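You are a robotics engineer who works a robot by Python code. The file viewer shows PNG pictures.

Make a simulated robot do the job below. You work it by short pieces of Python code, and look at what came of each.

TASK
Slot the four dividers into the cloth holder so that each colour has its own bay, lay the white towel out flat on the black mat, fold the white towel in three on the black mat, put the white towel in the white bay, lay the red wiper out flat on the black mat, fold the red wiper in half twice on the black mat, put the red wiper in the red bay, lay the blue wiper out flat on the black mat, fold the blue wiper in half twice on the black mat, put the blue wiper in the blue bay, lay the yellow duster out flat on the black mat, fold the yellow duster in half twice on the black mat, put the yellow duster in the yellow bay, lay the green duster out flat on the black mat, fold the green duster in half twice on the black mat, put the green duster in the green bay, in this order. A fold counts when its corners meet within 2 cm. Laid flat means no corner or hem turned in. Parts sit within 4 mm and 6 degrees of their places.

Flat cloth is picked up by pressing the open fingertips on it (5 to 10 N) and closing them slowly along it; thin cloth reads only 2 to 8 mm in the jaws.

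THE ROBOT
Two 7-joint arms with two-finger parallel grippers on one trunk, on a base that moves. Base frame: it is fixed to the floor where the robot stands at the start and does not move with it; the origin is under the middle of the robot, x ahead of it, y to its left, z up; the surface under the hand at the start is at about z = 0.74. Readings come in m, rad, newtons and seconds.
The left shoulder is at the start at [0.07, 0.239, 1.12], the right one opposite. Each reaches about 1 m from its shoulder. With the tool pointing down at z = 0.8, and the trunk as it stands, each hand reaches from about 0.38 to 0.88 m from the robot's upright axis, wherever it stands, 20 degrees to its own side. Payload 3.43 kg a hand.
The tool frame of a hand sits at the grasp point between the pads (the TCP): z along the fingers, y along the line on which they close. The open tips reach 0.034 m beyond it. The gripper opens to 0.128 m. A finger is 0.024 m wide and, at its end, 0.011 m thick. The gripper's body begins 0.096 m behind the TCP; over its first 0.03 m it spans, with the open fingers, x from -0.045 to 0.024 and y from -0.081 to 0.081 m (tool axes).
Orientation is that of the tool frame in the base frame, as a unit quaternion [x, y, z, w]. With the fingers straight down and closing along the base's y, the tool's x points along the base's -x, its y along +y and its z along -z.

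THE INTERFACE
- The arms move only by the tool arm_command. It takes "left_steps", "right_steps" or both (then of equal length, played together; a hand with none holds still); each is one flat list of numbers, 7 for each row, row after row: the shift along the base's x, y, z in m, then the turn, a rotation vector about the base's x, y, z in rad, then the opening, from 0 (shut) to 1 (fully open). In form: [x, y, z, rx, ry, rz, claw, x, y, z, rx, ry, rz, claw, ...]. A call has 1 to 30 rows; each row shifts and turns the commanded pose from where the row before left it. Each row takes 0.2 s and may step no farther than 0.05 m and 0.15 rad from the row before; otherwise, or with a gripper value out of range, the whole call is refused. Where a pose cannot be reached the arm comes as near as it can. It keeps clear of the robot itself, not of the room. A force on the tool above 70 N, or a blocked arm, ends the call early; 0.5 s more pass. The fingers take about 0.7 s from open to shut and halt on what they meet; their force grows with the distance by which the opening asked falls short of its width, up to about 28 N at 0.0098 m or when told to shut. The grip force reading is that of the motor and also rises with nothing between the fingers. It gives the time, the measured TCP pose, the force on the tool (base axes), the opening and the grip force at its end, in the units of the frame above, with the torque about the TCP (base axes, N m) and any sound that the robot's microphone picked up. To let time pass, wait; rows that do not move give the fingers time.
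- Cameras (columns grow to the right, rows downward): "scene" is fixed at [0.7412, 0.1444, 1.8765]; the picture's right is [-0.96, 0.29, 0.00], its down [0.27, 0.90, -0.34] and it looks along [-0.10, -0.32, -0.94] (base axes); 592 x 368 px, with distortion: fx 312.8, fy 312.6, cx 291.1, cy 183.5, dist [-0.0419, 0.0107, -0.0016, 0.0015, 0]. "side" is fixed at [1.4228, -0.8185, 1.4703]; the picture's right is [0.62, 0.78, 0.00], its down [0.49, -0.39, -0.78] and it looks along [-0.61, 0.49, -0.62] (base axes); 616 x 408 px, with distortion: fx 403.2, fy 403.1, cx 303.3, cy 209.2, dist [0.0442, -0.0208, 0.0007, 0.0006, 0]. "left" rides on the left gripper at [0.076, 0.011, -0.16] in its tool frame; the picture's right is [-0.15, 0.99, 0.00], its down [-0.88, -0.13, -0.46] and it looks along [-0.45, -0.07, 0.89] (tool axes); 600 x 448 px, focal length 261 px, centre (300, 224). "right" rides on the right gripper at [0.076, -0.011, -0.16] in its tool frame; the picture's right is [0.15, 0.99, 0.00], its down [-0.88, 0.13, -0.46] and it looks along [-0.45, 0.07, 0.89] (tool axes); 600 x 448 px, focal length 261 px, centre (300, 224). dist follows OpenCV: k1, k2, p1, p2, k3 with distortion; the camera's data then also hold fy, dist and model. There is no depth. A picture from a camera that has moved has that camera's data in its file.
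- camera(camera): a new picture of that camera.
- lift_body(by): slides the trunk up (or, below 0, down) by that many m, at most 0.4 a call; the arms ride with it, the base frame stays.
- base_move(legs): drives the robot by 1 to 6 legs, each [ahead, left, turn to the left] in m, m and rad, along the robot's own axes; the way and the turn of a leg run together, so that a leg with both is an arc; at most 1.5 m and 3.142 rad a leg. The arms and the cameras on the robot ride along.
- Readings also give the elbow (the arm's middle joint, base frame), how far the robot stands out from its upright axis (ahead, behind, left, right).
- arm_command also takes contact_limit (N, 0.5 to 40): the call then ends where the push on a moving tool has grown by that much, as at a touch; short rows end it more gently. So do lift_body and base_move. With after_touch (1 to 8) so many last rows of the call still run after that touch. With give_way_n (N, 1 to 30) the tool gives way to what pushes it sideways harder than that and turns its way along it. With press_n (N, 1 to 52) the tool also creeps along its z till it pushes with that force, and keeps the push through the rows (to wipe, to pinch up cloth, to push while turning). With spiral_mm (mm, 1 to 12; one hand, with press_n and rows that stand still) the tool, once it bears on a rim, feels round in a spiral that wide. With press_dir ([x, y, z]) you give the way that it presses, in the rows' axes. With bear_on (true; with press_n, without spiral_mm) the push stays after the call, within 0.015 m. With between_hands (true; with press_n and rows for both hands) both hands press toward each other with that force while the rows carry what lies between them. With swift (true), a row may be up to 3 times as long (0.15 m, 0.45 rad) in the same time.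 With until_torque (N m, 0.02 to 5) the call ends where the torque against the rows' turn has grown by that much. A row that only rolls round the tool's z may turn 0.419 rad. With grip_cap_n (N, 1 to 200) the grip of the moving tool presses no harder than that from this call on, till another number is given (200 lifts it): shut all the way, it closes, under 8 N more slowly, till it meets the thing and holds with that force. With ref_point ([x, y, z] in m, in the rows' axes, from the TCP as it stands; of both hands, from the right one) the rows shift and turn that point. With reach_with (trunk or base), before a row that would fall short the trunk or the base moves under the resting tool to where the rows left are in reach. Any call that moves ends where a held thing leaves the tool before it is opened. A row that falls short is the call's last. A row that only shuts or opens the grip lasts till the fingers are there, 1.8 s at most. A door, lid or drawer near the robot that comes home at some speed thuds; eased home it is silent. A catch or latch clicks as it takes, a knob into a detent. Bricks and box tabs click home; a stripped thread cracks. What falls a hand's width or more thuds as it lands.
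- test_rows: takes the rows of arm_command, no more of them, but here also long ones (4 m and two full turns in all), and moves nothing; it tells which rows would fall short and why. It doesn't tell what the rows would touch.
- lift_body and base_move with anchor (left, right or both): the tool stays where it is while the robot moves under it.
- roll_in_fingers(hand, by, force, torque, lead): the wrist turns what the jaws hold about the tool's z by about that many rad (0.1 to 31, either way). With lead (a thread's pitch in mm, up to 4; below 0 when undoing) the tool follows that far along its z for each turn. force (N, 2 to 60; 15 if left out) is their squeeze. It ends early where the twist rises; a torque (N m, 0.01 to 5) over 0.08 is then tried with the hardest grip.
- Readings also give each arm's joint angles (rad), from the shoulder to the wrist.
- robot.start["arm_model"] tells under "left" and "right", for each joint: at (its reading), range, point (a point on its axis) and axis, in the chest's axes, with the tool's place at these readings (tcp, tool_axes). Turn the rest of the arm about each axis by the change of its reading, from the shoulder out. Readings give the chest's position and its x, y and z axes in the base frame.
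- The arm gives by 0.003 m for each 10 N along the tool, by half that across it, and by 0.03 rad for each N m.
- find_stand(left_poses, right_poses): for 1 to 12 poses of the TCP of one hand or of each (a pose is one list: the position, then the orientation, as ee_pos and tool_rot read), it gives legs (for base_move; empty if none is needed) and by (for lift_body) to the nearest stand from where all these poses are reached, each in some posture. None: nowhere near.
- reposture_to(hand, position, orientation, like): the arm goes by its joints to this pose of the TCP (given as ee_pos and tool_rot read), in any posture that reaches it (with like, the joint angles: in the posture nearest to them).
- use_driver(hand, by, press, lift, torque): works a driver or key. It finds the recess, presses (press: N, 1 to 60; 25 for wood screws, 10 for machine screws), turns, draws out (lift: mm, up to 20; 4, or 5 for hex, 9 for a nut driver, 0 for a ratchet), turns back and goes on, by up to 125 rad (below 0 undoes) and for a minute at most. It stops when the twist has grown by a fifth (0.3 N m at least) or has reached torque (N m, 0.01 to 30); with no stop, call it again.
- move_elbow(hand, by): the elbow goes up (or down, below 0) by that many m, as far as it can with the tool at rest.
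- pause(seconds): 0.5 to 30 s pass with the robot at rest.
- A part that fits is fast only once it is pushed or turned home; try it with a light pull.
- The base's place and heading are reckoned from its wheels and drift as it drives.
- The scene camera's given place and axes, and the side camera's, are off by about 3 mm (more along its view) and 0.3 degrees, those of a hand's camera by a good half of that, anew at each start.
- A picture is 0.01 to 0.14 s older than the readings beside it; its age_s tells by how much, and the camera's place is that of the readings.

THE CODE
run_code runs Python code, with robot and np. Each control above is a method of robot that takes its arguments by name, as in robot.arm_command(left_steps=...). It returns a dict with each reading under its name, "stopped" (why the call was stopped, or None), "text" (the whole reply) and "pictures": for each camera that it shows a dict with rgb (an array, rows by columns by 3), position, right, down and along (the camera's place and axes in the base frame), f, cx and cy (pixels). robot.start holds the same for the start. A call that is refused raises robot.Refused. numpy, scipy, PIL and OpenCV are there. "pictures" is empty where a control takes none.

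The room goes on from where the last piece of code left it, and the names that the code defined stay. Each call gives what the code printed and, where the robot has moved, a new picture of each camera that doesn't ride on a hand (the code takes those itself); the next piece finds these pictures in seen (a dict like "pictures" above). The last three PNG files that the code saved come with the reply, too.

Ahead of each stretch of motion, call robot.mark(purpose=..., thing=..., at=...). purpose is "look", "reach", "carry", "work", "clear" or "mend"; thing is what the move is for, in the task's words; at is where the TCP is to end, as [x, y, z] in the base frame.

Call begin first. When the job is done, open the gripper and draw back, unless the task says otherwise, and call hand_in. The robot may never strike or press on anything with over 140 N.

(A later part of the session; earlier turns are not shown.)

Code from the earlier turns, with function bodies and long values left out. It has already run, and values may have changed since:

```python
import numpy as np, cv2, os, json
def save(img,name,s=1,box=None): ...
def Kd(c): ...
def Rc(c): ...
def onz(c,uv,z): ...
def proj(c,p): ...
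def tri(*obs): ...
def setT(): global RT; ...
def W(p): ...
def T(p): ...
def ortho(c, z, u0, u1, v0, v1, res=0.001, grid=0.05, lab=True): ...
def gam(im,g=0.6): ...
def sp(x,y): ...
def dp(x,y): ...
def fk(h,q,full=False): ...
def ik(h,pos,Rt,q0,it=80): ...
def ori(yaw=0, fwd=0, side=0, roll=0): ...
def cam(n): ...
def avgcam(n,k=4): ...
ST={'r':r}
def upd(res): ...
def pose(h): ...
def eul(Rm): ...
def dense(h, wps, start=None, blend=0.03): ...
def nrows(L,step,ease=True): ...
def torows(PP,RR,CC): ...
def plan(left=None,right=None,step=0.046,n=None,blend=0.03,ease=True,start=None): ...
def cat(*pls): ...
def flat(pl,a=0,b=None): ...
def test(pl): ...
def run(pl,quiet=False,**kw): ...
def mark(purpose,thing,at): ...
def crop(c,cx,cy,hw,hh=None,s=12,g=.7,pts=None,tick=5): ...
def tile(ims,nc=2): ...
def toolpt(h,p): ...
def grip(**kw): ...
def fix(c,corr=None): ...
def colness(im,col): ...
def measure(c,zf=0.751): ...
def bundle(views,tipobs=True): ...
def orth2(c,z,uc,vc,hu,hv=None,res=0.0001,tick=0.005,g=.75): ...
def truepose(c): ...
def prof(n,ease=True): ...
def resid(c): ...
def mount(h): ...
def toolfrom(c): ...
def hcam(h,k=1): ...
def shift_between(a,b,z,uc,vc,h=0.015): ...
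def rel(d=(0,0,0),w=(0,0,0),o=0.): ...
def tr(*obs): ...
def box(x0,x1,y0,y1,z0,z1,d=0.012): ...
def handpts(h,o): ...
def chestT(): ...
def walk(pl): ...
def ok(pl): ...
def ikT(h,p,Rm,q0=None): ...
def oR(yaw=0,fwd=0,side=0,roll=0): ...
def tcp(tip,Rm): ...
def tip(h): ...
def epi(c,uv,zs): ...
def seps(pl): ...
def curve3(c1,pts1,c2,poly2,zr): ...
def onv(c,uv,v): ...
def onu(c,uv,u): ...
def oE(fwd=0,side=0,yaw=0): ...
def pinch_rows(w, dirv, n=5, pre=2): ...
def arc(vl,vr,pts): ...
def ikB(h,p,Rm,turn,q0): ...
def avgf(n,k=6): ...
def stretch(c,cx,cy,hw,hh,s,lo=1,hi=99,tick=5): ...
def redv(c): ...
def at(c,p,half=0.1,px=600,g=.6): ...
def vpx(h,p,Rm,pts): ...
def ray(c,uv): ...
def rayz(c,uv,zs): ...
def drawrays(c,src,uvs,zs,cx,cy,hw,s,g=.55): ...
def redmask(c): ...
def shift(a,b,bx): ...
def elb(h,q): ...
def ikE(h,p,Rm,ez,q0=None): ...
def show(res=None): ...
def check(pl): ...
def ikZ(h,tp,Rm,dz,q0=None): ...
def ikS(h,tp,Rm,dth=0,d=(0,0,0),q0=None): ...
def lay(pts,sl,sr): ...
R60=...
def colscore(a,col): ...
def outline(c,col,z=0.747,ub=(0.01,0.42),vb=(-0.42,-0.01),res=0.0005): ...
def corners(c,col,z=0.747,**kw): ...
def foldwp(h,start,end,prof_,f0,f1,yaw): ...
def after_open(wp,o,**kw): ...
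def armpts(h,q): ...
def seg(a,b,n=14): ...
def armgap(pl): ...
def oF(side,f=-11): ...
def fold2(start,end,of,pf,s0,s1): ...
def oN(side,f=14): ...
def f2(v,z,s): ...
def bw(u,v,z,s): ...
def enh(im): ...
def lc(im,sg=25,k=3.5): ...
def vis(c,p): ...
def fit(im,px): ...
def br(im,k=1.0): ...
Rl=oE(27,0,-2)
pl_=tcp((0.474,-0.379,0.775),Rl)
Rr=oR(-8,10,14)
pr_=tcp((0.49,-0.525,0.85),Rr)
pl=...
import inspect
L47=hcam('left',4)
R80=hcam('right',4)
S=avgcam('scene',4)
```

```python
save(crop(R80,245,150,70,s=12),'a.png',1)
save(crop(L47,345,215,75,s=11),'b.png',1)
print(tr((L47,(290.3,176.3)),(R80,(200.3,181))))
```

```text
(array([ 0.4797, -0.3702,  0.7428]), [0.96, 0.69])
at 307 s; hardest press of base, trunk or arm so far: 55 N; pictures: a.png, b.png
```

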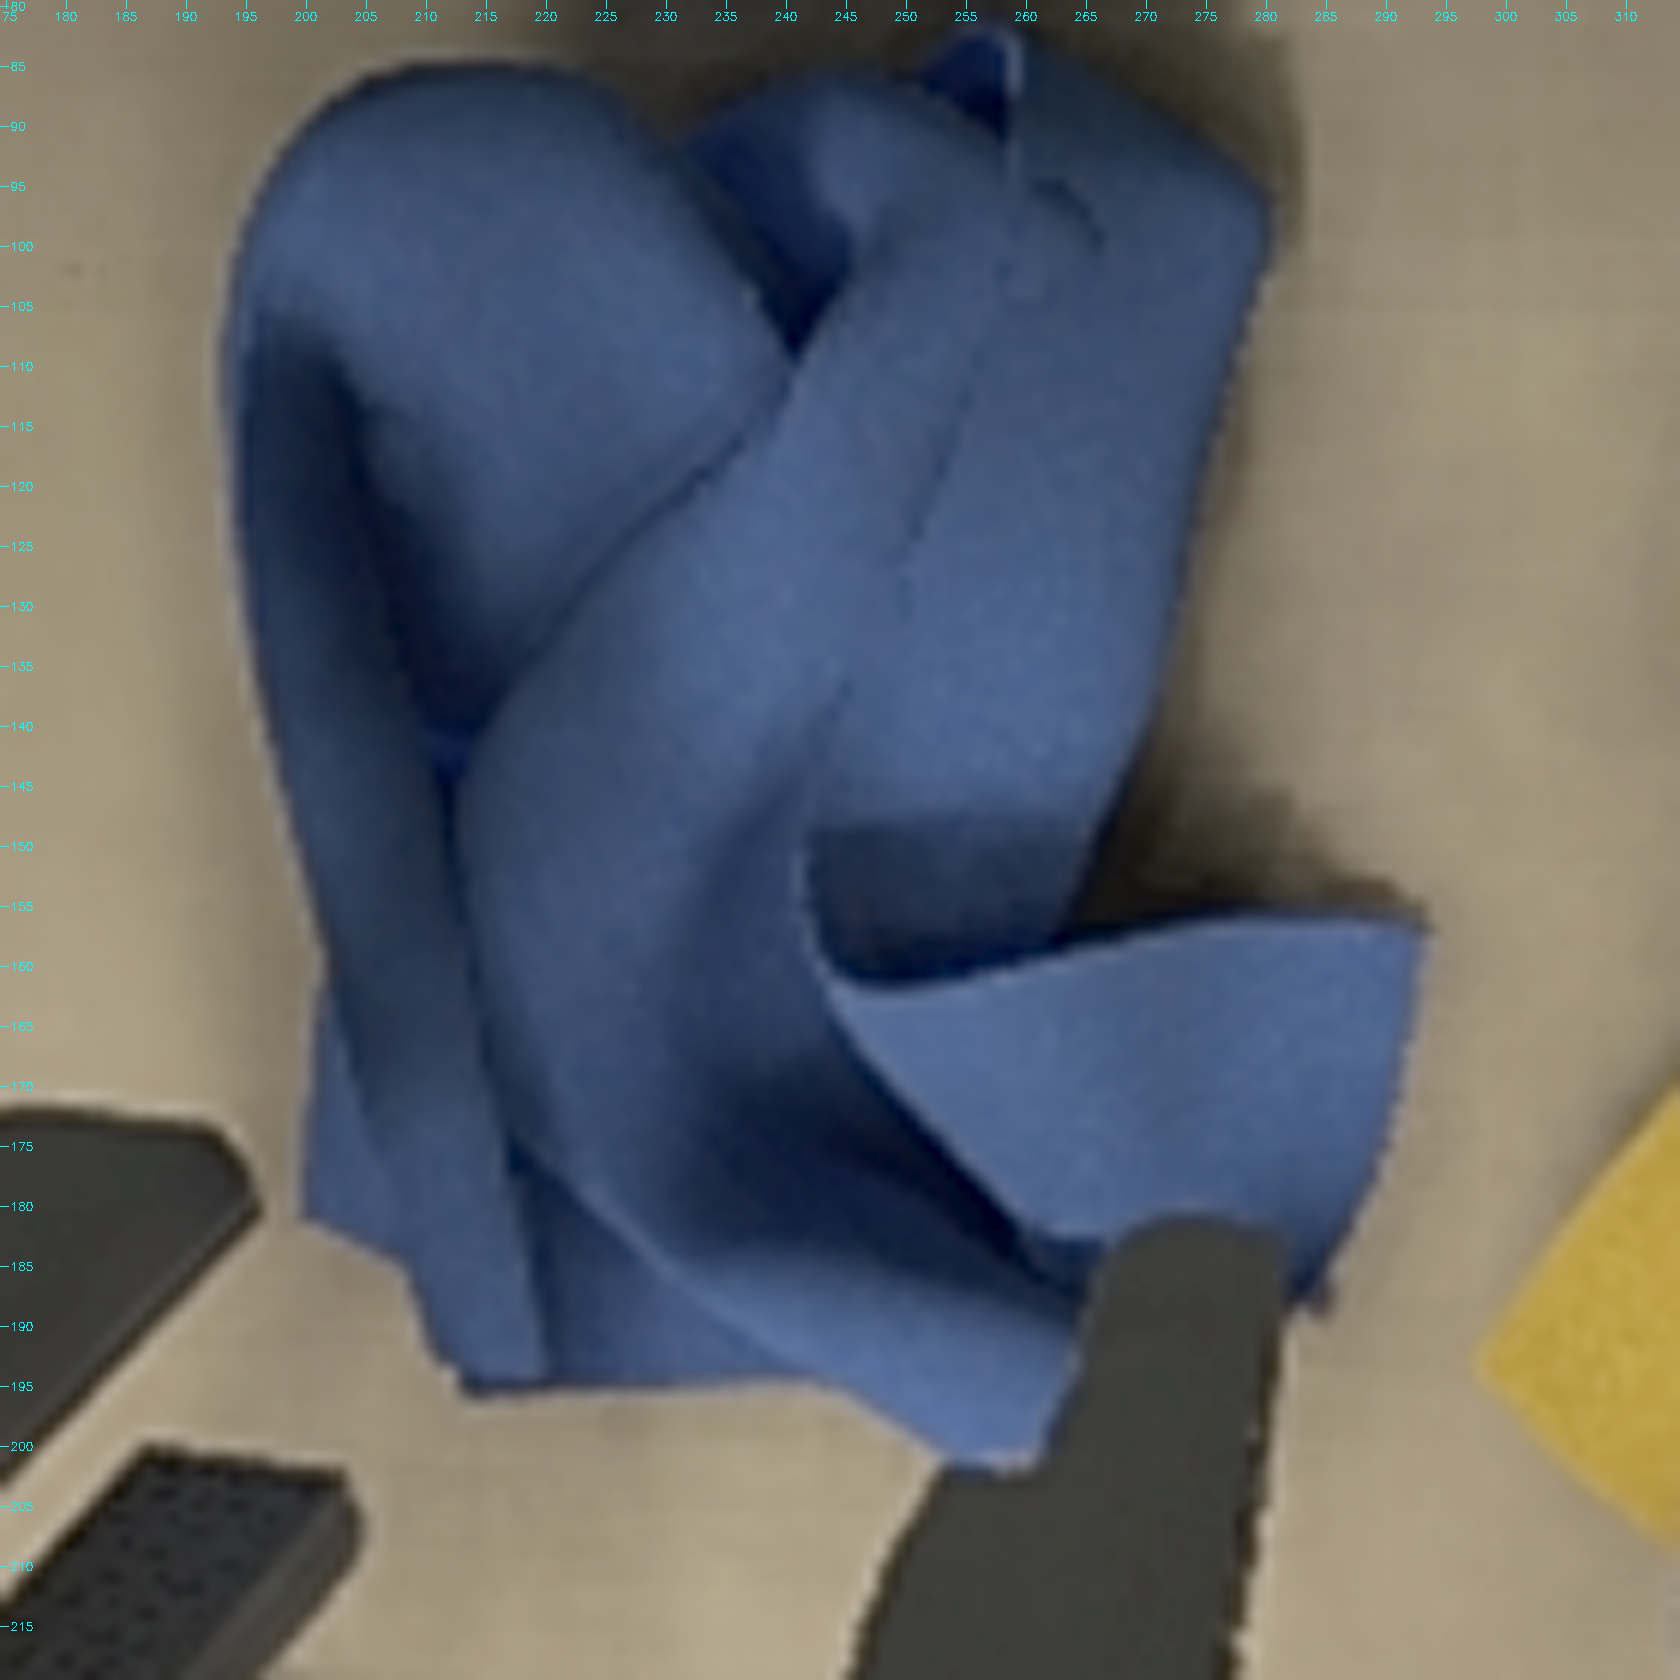

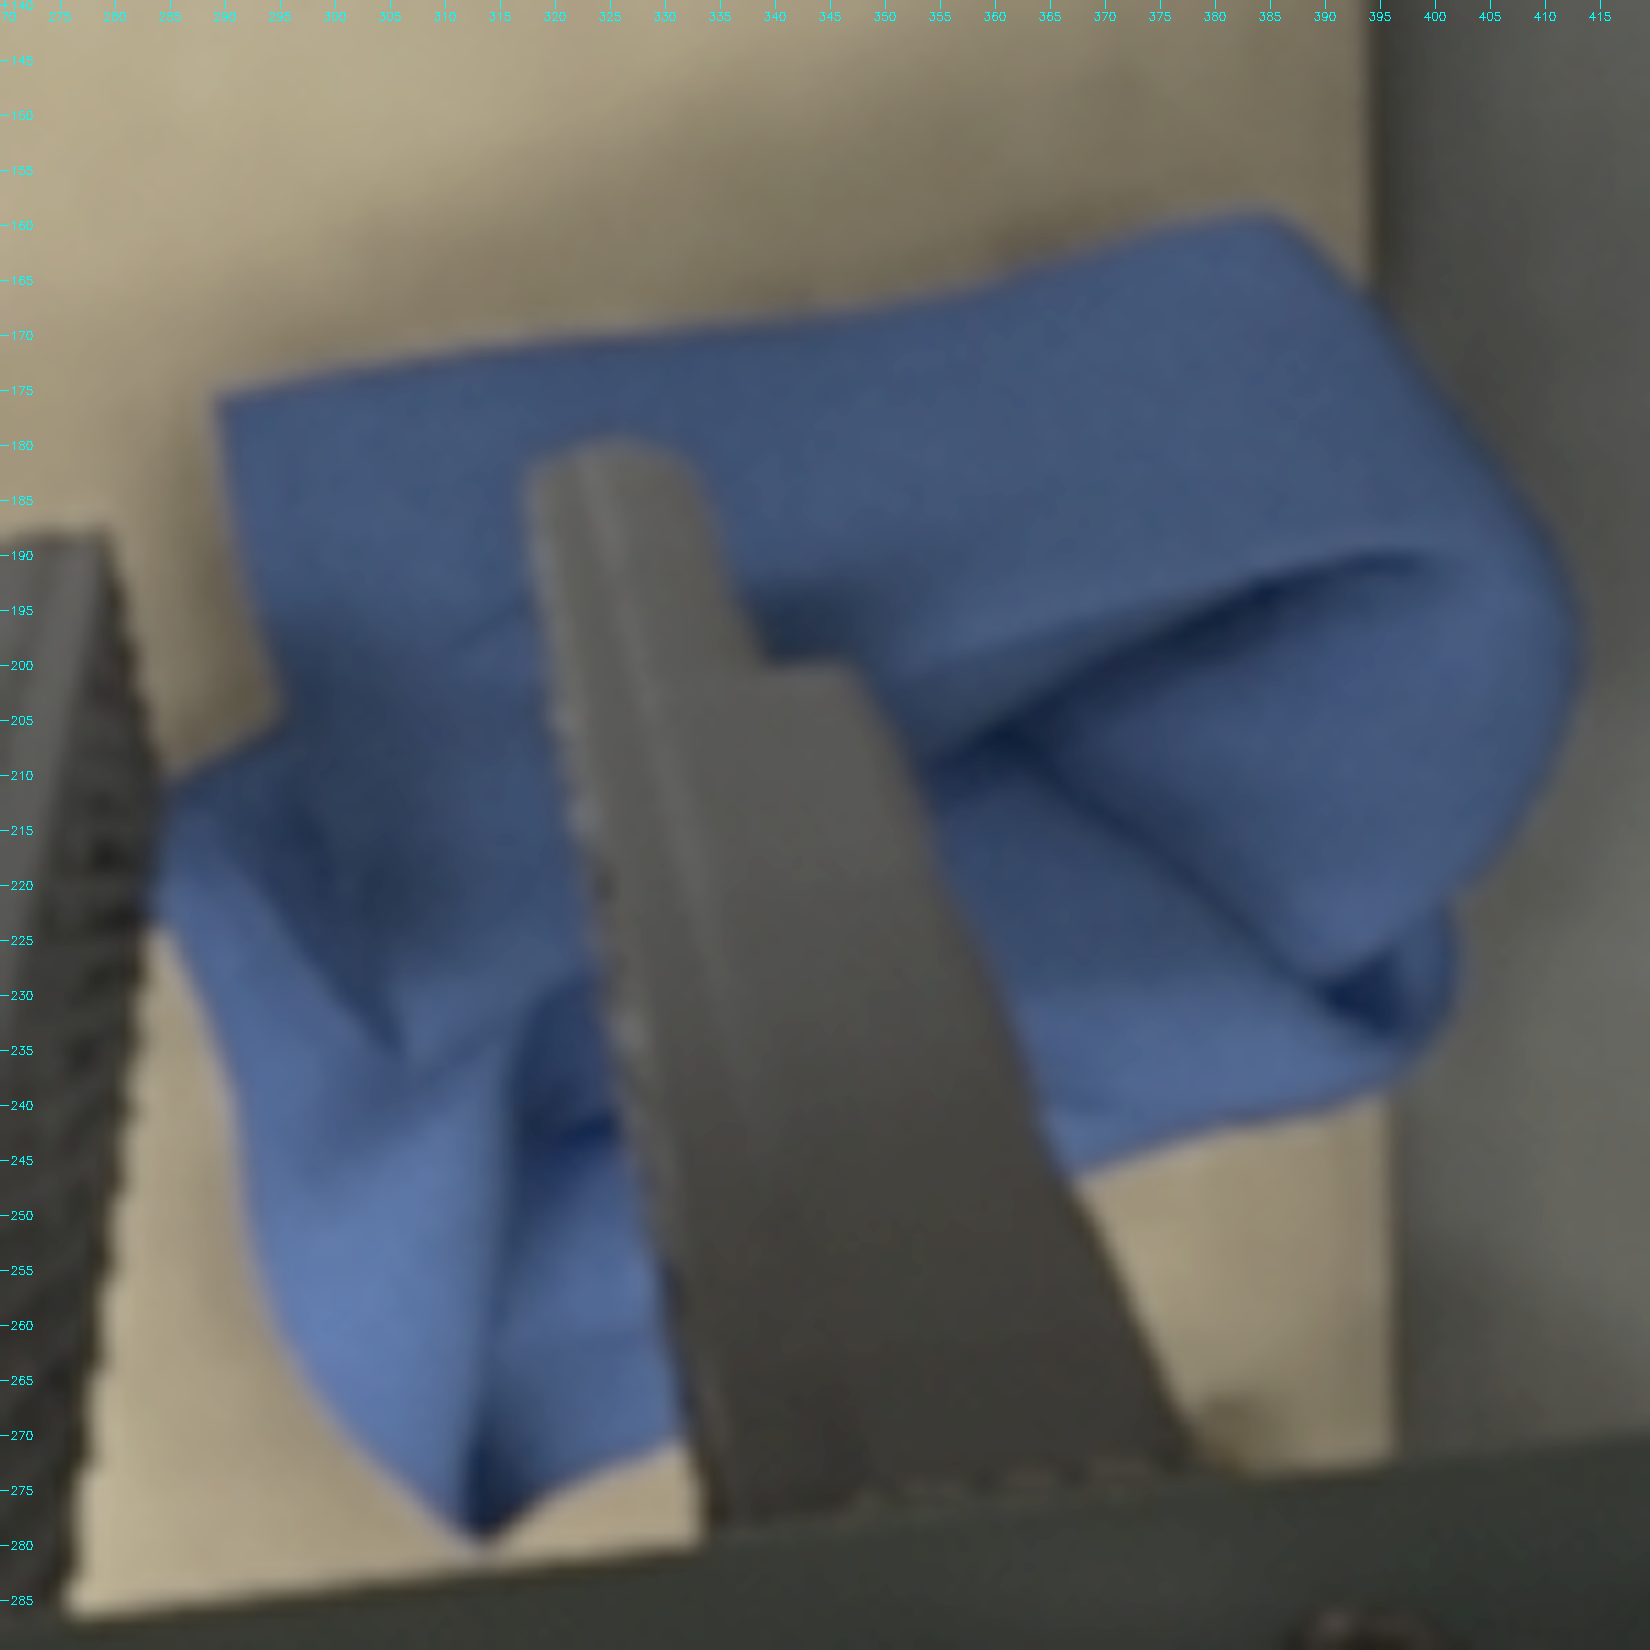

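```python
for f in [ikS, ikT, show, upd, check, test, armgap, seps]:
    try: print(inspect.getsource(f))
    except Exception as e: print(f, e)
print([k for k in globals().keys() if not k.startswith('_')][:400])
SD=avgcam('side',4); save(SD['rgb'],'a.png',3)
```

```text
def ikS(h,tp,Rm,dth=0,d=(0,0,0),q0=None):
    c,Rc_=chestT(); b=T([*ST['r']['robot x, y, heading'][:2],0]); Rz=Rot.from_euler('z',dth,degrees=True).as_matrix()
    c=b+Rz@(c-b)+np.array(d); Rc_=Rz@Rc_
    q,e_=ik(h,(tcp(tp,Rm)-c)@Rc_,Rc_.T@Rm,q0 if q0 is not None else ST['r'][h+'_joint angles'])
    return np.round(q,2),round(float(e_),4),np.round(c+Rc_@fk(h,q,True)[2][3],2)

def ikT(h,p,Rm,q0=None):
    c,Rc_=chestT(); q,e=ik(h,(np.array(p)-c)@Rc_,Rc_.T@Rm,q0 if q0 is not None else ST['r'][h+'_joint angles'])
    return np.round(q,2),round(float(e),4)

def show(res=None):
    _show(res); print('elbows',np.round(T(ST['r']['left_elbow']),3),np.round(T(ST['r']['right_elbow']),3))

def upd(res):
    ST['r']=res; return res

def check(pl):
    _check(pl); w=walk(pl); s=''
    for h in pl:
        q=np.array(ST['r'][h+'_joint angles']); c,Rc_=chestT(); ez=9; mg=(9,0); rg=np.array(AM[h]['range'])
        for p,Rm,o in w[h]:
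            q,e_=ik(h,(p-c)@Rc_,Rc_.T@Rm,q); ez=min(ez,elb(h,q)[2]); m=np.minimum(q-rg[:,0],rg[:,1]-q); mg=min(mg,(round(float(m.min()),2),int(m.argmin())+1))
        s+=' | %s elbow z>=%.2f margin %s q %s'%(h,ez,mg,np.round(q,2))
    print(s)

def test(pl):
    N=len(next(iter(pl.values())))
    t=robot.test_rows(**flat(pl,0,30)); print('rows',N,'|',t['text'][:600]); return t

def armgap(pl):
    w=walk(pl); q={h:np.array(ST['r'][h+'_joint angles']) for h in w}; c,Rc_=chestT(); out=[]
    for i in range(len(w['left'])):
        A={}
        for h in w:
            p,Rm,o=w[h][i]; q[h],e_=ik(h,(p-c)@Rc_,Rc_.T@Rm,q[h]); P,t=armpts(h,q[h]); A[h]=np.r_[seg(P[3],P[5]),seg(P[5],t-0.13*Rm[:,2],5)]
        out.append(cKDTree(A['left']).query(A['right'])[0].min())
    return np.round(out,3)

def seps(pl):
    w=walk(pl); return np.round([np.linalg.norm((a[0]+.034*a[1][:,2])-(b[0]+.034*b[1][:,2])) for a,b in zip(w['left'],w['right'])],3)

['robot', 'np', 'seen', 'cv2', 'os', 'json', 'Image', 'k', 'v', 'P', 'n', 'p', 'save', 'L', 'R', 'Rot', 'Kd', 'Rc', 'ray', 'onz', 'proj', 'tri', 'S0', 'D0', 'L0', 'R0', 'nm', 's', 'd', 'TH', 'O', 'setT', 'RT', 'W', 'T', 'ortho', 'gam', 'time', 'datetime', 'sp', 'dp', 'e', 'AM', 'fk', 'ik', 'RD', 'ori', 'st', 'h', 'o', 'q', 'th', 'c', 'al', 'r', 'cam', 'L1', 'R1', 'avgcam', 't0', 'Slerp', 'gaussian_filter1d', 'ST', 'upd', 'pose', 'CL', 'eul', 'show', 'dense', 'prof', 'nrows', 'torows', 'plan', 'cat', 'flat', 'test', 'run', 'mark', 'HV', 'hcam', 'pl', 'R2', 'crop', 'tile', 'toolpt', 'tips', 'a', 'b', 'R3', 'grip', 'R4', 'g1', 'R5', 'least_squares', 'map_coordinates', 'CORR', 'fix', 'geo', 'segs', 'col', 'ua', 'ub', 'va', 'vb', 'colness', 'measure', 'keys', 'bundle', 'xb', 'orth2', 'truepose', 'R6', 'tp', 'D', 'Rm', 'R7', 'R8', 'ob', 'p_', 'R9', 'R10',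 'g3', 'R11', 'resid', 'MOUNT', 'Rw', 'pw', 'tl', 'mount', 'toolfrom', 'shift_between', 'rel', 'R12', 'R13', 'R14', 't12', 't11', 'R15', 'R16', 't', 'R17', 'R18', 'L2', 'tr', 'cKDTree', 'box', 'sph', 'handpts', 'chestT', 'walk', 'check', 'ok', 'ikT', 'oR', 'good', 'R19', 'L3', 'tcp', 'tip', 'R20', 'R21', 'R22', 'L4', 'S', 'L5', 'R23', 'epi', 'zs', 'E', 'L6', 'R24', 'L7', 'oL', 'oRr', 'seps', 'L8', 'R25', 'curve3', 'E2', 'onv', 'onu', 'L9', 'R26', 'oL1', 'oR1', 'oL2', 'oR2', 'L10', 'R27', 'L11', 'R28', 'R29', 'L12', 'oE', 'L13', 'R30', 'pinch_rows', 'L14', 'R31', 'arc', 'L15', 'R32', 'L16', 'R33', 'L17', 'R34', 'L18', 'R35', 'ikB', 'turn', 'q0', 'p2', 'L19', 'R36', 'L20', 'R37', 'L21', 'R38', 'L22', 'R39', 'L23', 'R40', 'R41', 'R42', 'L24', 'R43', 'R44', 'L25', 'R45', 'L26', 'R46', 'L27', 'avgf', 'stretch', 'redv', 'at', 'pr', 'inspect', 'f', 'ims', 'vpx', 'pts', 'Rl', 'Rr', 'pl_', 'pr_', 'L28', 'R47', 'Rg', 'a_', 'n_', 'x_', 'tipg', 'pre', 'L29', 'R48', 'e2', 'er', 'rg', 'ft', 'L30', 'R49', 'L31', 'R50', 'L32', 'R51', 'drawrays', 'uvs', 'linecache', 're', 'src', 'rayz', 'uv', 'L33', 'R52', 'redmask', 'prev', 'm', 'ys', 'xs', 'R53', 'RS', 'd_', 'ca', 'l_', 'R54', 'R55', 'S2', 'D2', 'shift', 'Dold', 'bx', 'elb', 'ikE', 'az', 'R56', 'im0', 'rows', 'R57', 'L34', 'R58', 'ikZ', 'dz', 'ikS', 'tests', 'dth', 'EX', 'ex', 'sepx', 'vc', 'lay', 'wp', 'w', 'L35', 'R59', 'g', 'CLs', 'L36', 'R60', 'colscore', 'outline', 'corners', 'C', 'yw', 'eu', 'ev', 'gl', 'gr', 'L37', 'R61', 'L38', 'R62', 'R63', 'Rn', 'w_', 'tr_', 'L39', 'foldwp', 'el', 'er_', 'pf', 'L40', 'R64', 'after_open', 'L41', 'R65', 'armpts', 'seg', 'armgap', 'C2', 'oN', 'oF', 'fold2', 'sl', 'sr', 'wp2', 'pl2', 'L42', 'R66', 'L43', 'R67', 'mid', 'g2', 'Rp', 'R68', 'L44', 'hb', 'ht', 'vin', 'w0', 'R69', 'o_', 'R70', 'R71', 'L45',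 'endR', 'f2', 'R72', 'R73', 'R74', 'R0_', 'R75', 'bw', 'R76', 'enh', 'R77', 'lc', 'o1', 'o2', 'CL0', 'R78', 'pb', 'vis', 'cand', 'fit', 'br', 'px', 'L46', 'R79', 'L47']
at 307 s; hardest press of base, trunk or arm so far: 55 N; pictures: a.png
```

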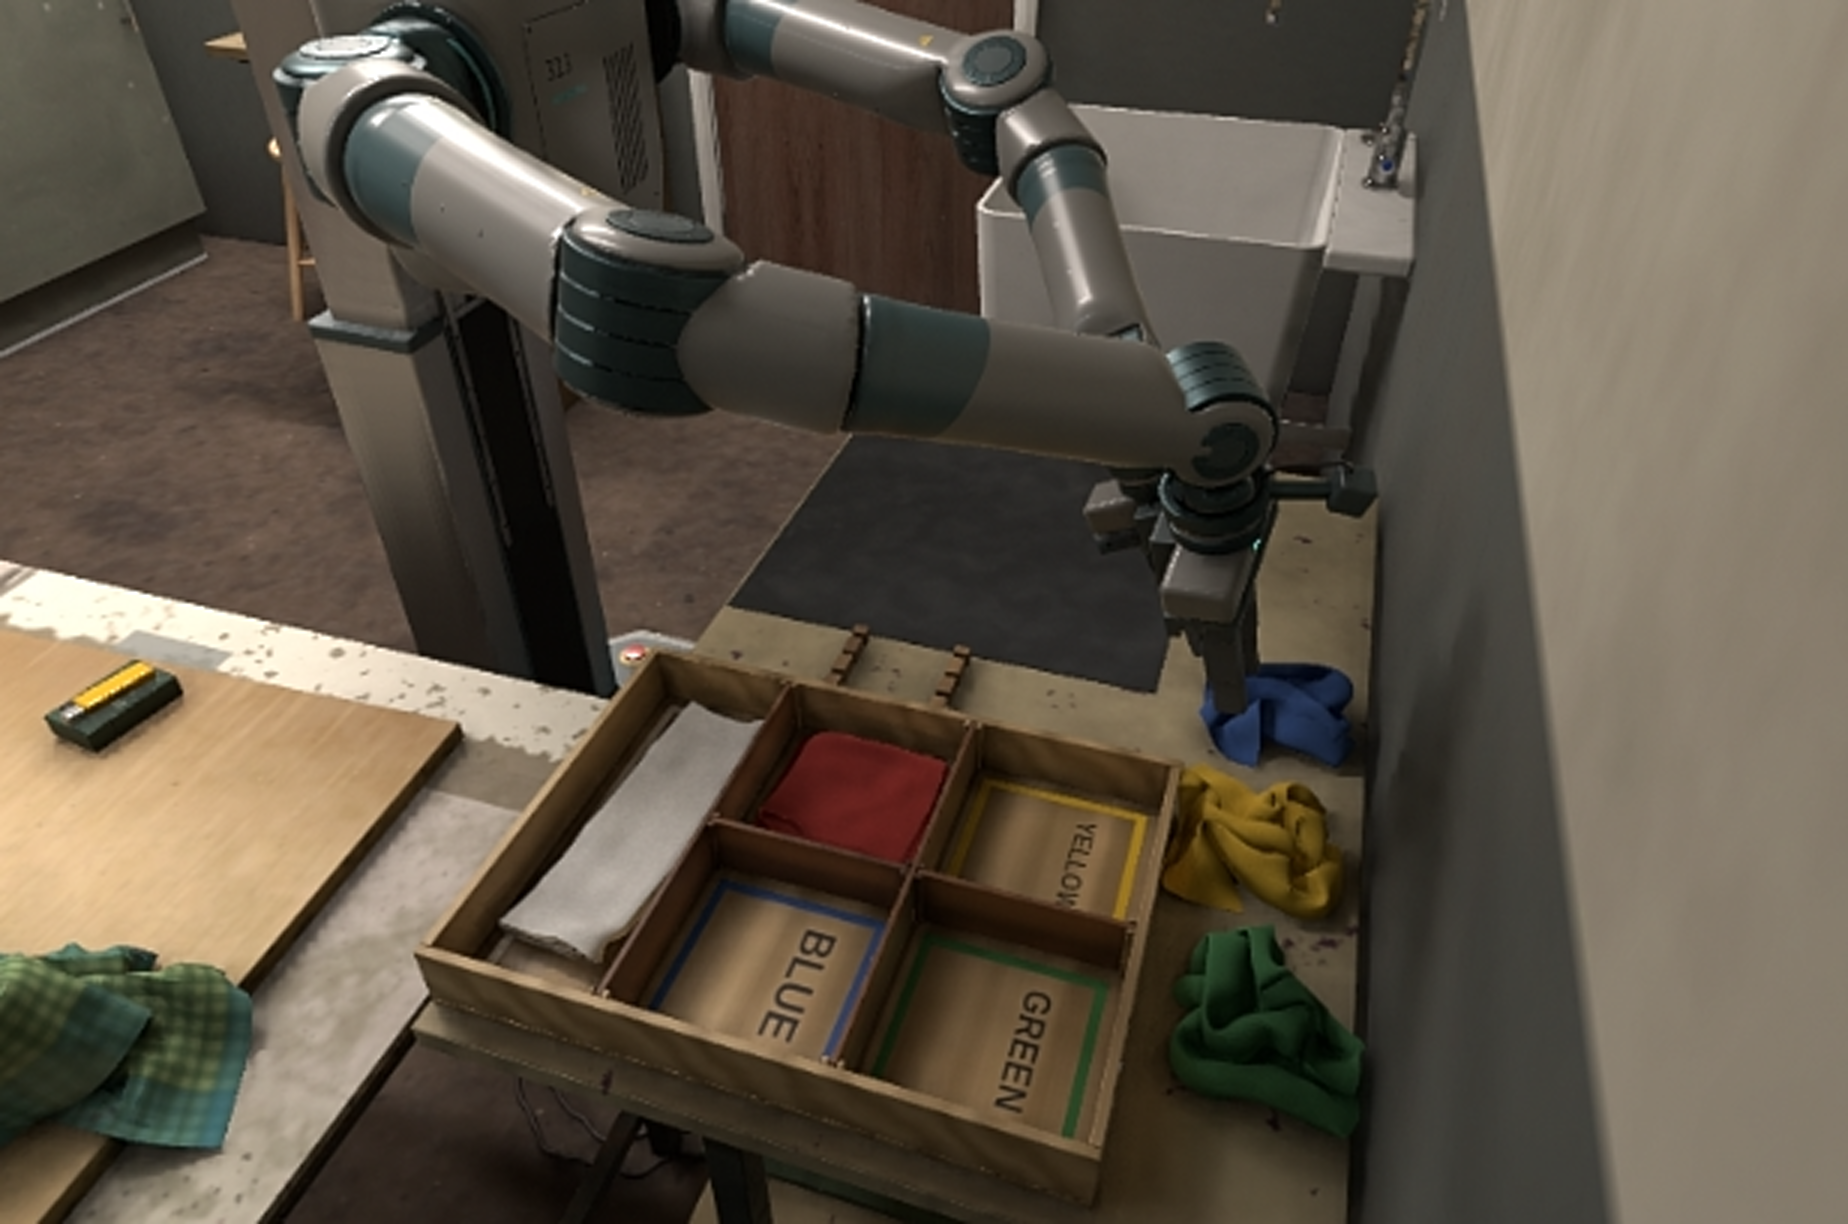

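```python
print(ST['r']['text'][:2500])
for fw in (0,6,10,14,18,22):
    print(fw,[ikS('left',(0.488,-0.379,0.742),oE(fw,0,0),0,d)[:2][1] for d in ((0,0,0),(0,0,-0.07),(0.03,0,-0.07),(0.06,0,-0.07))], ikS('left',(0.488,-0.379,0.742),oE(fw,0,0),0,(0,0,-0.07))[0])
```

```text
clock: 307.4
left_ee_pos: [0.9185, -0.0748, 0.804]
left_tool_rot: [0.478, 0.847, 0.204, 0.115]
left_contact_force: [-0.1, 0.2, -0.2]
left_torque: [-0.02, -0.01, 0.0]
left_opening: 0.0285
left_gripper_force: 0.0
left_joint angles: [1.518, -0.211, -2.086, 0.908, 1.354, -0.955, -0.279]
left_elbow: [0.5311, -0.0114, 1.1504]
right_ee_pos: [1.0232, -0.1891, 0.8818]
right_tool_rot: [0.962, 0.229, 0.058, -0.139]
right_contact_force: [0.6, -0.1, -0.2]
right_torque: [-0.01, -0.02, 0.04]
right_opening: 0.0277
right_gripper_force: 0.0
right_joint angles: [1.588, 0.628, -1.84, 1.121, -1.326, 1.061, 0.541]
right_elbow: [0.8161, -0.5269, 1.1816]
left joints allow a turn about the tool's z of: [2.618, -3.316]
right joints allow a turn about the tool's z of: [2.618, -3.491]
trunk travel left (down, up): [-0.669, 0.271]
robot x, y, heading: [0.1941, -0.3751, 0.577]
stands out: [0.859, 0.299, 0.308, 0.547]
chest position: [0.2021, -0.3761, 1.1859]
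chest axes: [[0.8381, 0.5454, -0.0051], [-0.5454, 0.8382, 0.0018], [0.0053, 0.0013, 1.0]]
hardest press of base, trunk or arm so far: 55 N
stops so far: 1
0 [0.0578, 0.0482, 0.0278, 0.0079] [ 1.42 -0.38 -1.56  0.21  1.47 -1.35 -0.97]
6 [0.0392, 0.0293, 0.0093, 0.0] [ 1.42 -0.38 -1.57  0.24  1.41 -1.3  -0.92]
10 [0.0273, 0.0171, 0.0002, 0.0] [ 1.41 -0.38 -1.57  0.27  1.36 -1.27 -0.89]
14 [0.0159, 0.0054, 0.0001, 0.0] [ 1.4  -0.38 -1.57  0.3   1.3  -1.24 -0.84]
18 [0.005, 0.0, 0.0, 0.0001] [ 1.49 -0.33 -1.96  0.49  1.61 -1.12 -0.68]
22 [0.0, 0.0, 0.0001, 0.0001] [ 1.52 -0.27 -2.    0.67  1.53 -1.06 -0.52]
at 307 s; hardest press of base, trunk or arm so far: 55 N; pictures: none, as the robot has not moved
```

```python
def cw(c,Rm,o,sg=-1):
    # waypoint from the outer tip edge of one finger (sg=-1: the -y finger)
    return (tcp(np.array(c)-sg*(o/2+0.011)*Rm[:,1],Rm),Rm,o)
Rm=oE(26,0,-2); print(np.round(Rm[:,1],2))
pl=plan(left=[cw((0.480,-0.380,0.768),Rm,0.023),cw((0.486,-0.380,0.762),Rm,0.022),cw((0.486,-0.380,0.750),Rm,0.022)],step=0.016,blend=0.008)
if ok(pl):
    mark('reach','blue wiper',(0.492,-0.380,0.782))
    run(pl,quiet=True)
    r=run({'left':[rel((0,0,-0.003),o=0.022)]*5},contact_limit=3)
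    p,Rm=pose('left'); print('tip',tip('left') if tip.__code__.co_argcount==1 else tip(p,Rm))
L48=hcam('left',3); R81=hcam('right',3)
save(crop(R81,230,160,80,s=8),'a.png',1); save(crop(L48,325,215,85,s=7),'b.png',1)
```

```text
[ 0.9  -0.03  0.44]
hands apart (0.04, 5) max u {'left': 0.53, 'right': 0.553} body z {'left': 0.84, 'right': 0.946} finger z {'left': 0.748, 'right': 0.84}
 | left elbow z>=1.11 margin (0.08, 2) q [ 1.41 -0.32 -2.03  0.53  1.45 -0.94 -0.58]
rows 5 | every row is in reach
t 311.4 stopped stopped in row 5 (left hand): the force on the tool changed by as much as was asked; the commanded pose now lies on the row's line, as far along as the tool got
left [ 0.4921 -0.3808  0.7821] ZYX [-91.68   0.23  25.81] F [-0.1 -0.1  1. ] M [-0.02 -0.02  0.03] open 0.0224 gf 0.0 q [ 1.4  -0.31 -2.02  0.54  1.42 -0.95 -0.56]
right [ 0.4824 -0.5311  0.8818] ZYX [172.24  10.1  -14.14] F [-0.1 -0.4 -0.3] M [-0.02  0.01  0.  ] open 0.0277 gf 0.0 q [ 1.59  0.63 -1.84  1.12 -1.33  1.06  0.54]
  >> left joints allow a turn about the tool's z of: [2.443, -3.491]
  >> hardest press of base, trunk or arm so far: 55 N
  >> stops so far: 1
  >> stopped in row 5 (left hand): the force on the tool changed by as much as was asked; the commanded pose now lies on the row's line, as far along as the tool got
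elbows [ 0.149 -0.159  1.103] [ 0.123 -0.699  1.182]
tip [ 0.5069 -0.3811  0.7515]
at 311 s; hardest press of base, trunk or arm so far: 55 N; pictures: scene, side, a.png, b.png
```

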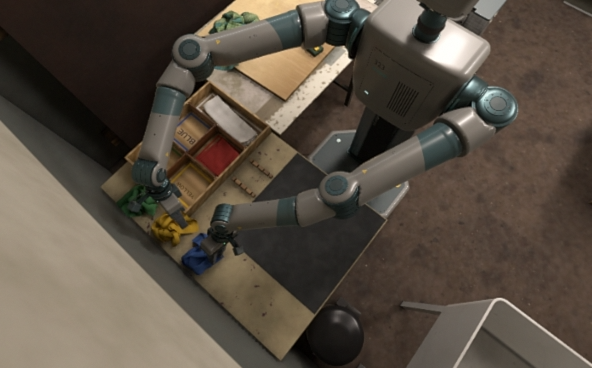

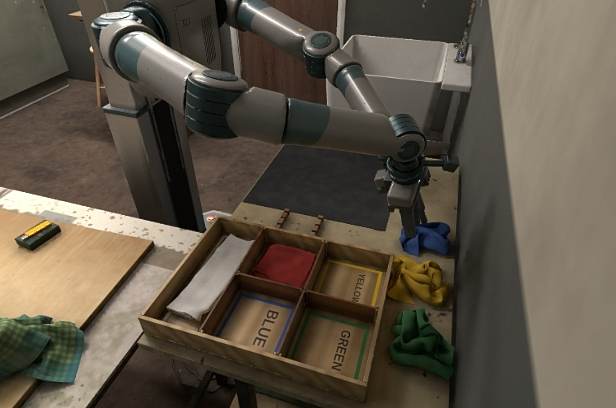

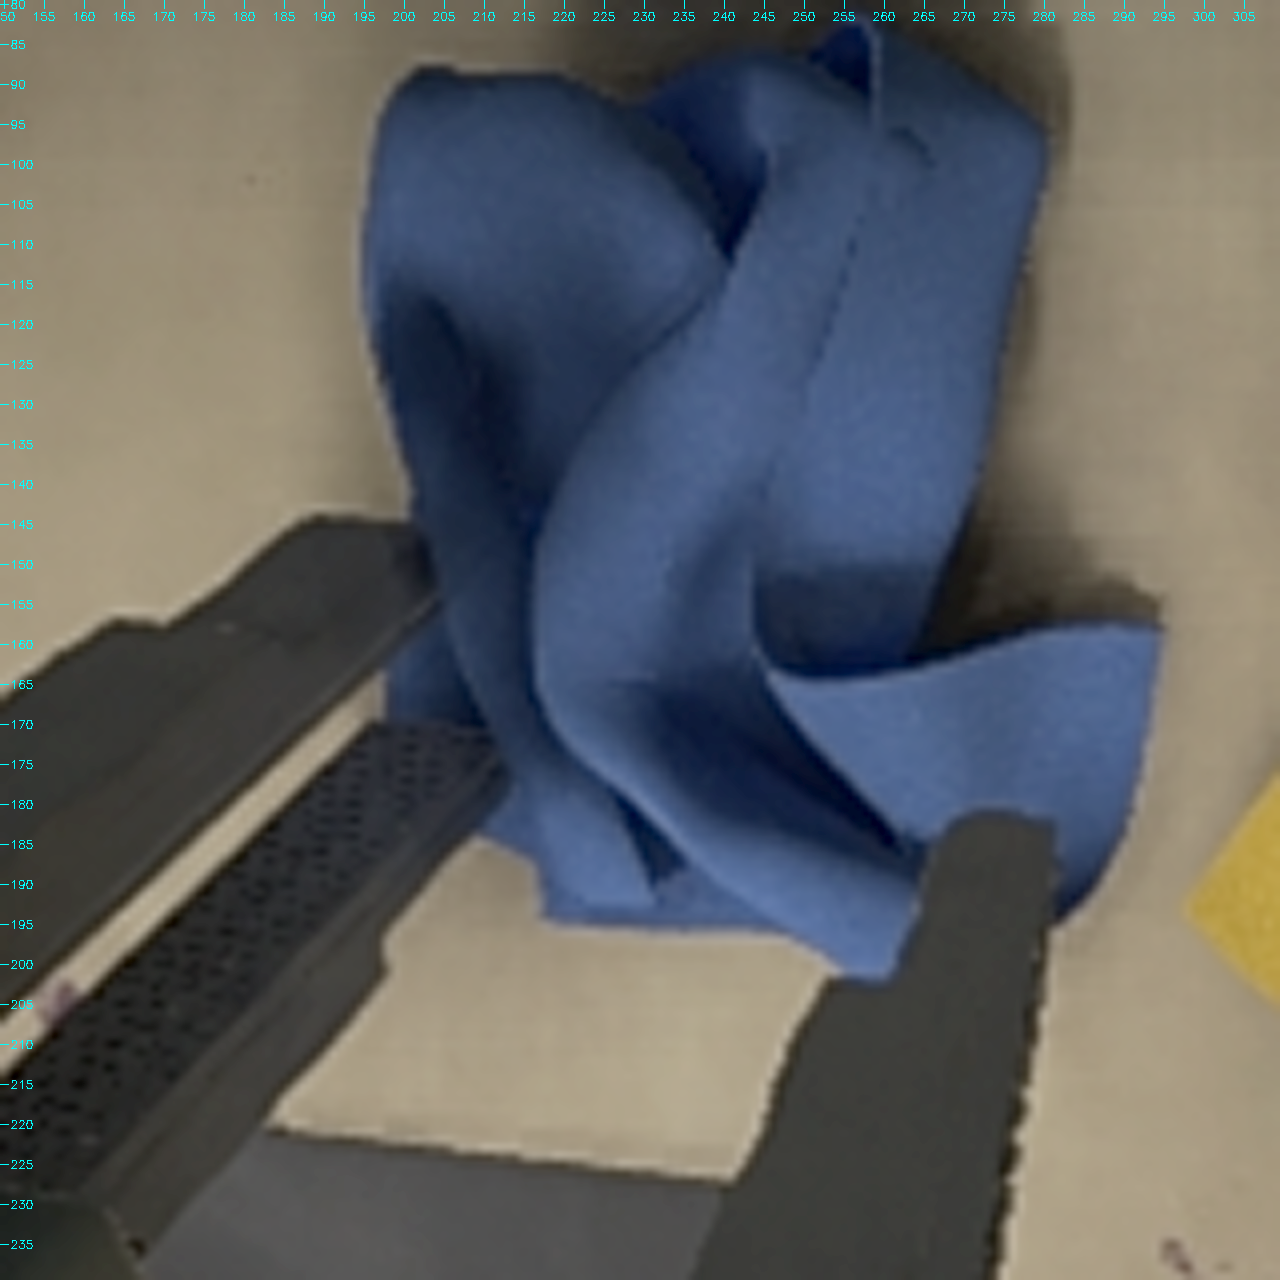

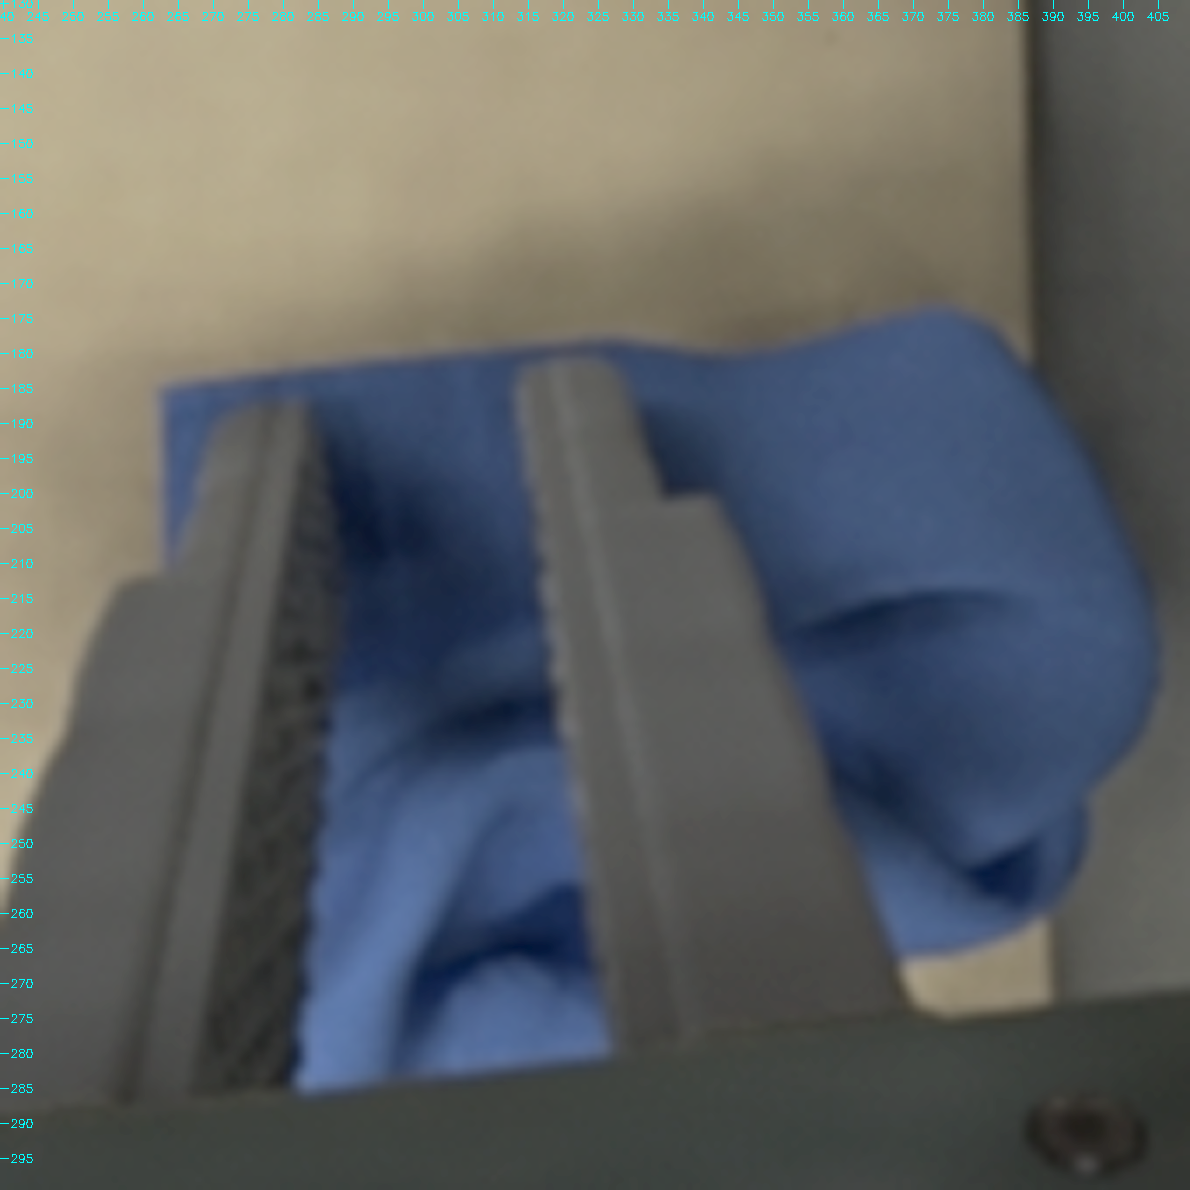

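```python
z=0.7418
pl=plan(left=[cw((0.463,-0.345,z),oE(16,0,-8),0.022),cw((0.438,-0.305,z),oE(5,0,-14),0.022)],step=0.014,blend=0.01)
if ok(pl):
    mark('reach','blue wiper',(0.456,-0.31,0.777))
    pl={'left':[rel(o=0.022)]*2+[list(r) for r in pl['left']]}
    r=run(pl,press_n=4,press_dir=[0,0,-1])
    print(tip('left'))
L49=hcam('left',3); R82=hcam('right',3)
save(crop(R82,205,175,110,s=6),'a.png',1); save(crop(L49,325,215,95,s=6),'b.png',1)
```

```text
hands apart (0.037, 0) max u {'left': 0.536, 'right': 0.553} body z {'left': 0.832, 'right': 0.946} finger z {'left': 0.74, 'right': 0.84}
 | left elbow z>=1.10 margin (0.06, 2) q [ 1.37 -0.24 -1.85  0.4   1.67 -1.22 -1.15]
rows 12 | every row is in reach
t 314.6 stopped None
left [ 0.4558 -0.309   0.7762] ZYX [-103.94   -0.34    4.87] F [-0.5 -0.6  2.3] M [0.02 0.02 0.02] open 0.0221 gf 0.1 q [ 1.38 -0.2  -1.83  0.49  1.64 -1.22 -1.09]
right [ 0.4823 -0.5312  0.8821] ZYX [172.12  10.09 -14.15] F [-0.5 -0.5  0.3] M [-0.04  0.01 -0.02] open 0.0277 gf 0.0 q [ 1.59  0.63 -1.84  1.12 -1.33  1.06  0.54]
  >> left joints allow a turn about the tool's z of: [1.92, -4.014]
  >> hardest press of base, trunk or arm so far: 55 N
  >> stops so far: 1
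elbows [ 0.164 -0.115  1.1  ] [ 0.123 -0.699  1.182]
[ 0.4585 -0.3099  0.7423]
at 315 s; hardest press of base, trunk or arm so far: 55 N; pictures: scene, side, a.png, b.png
```

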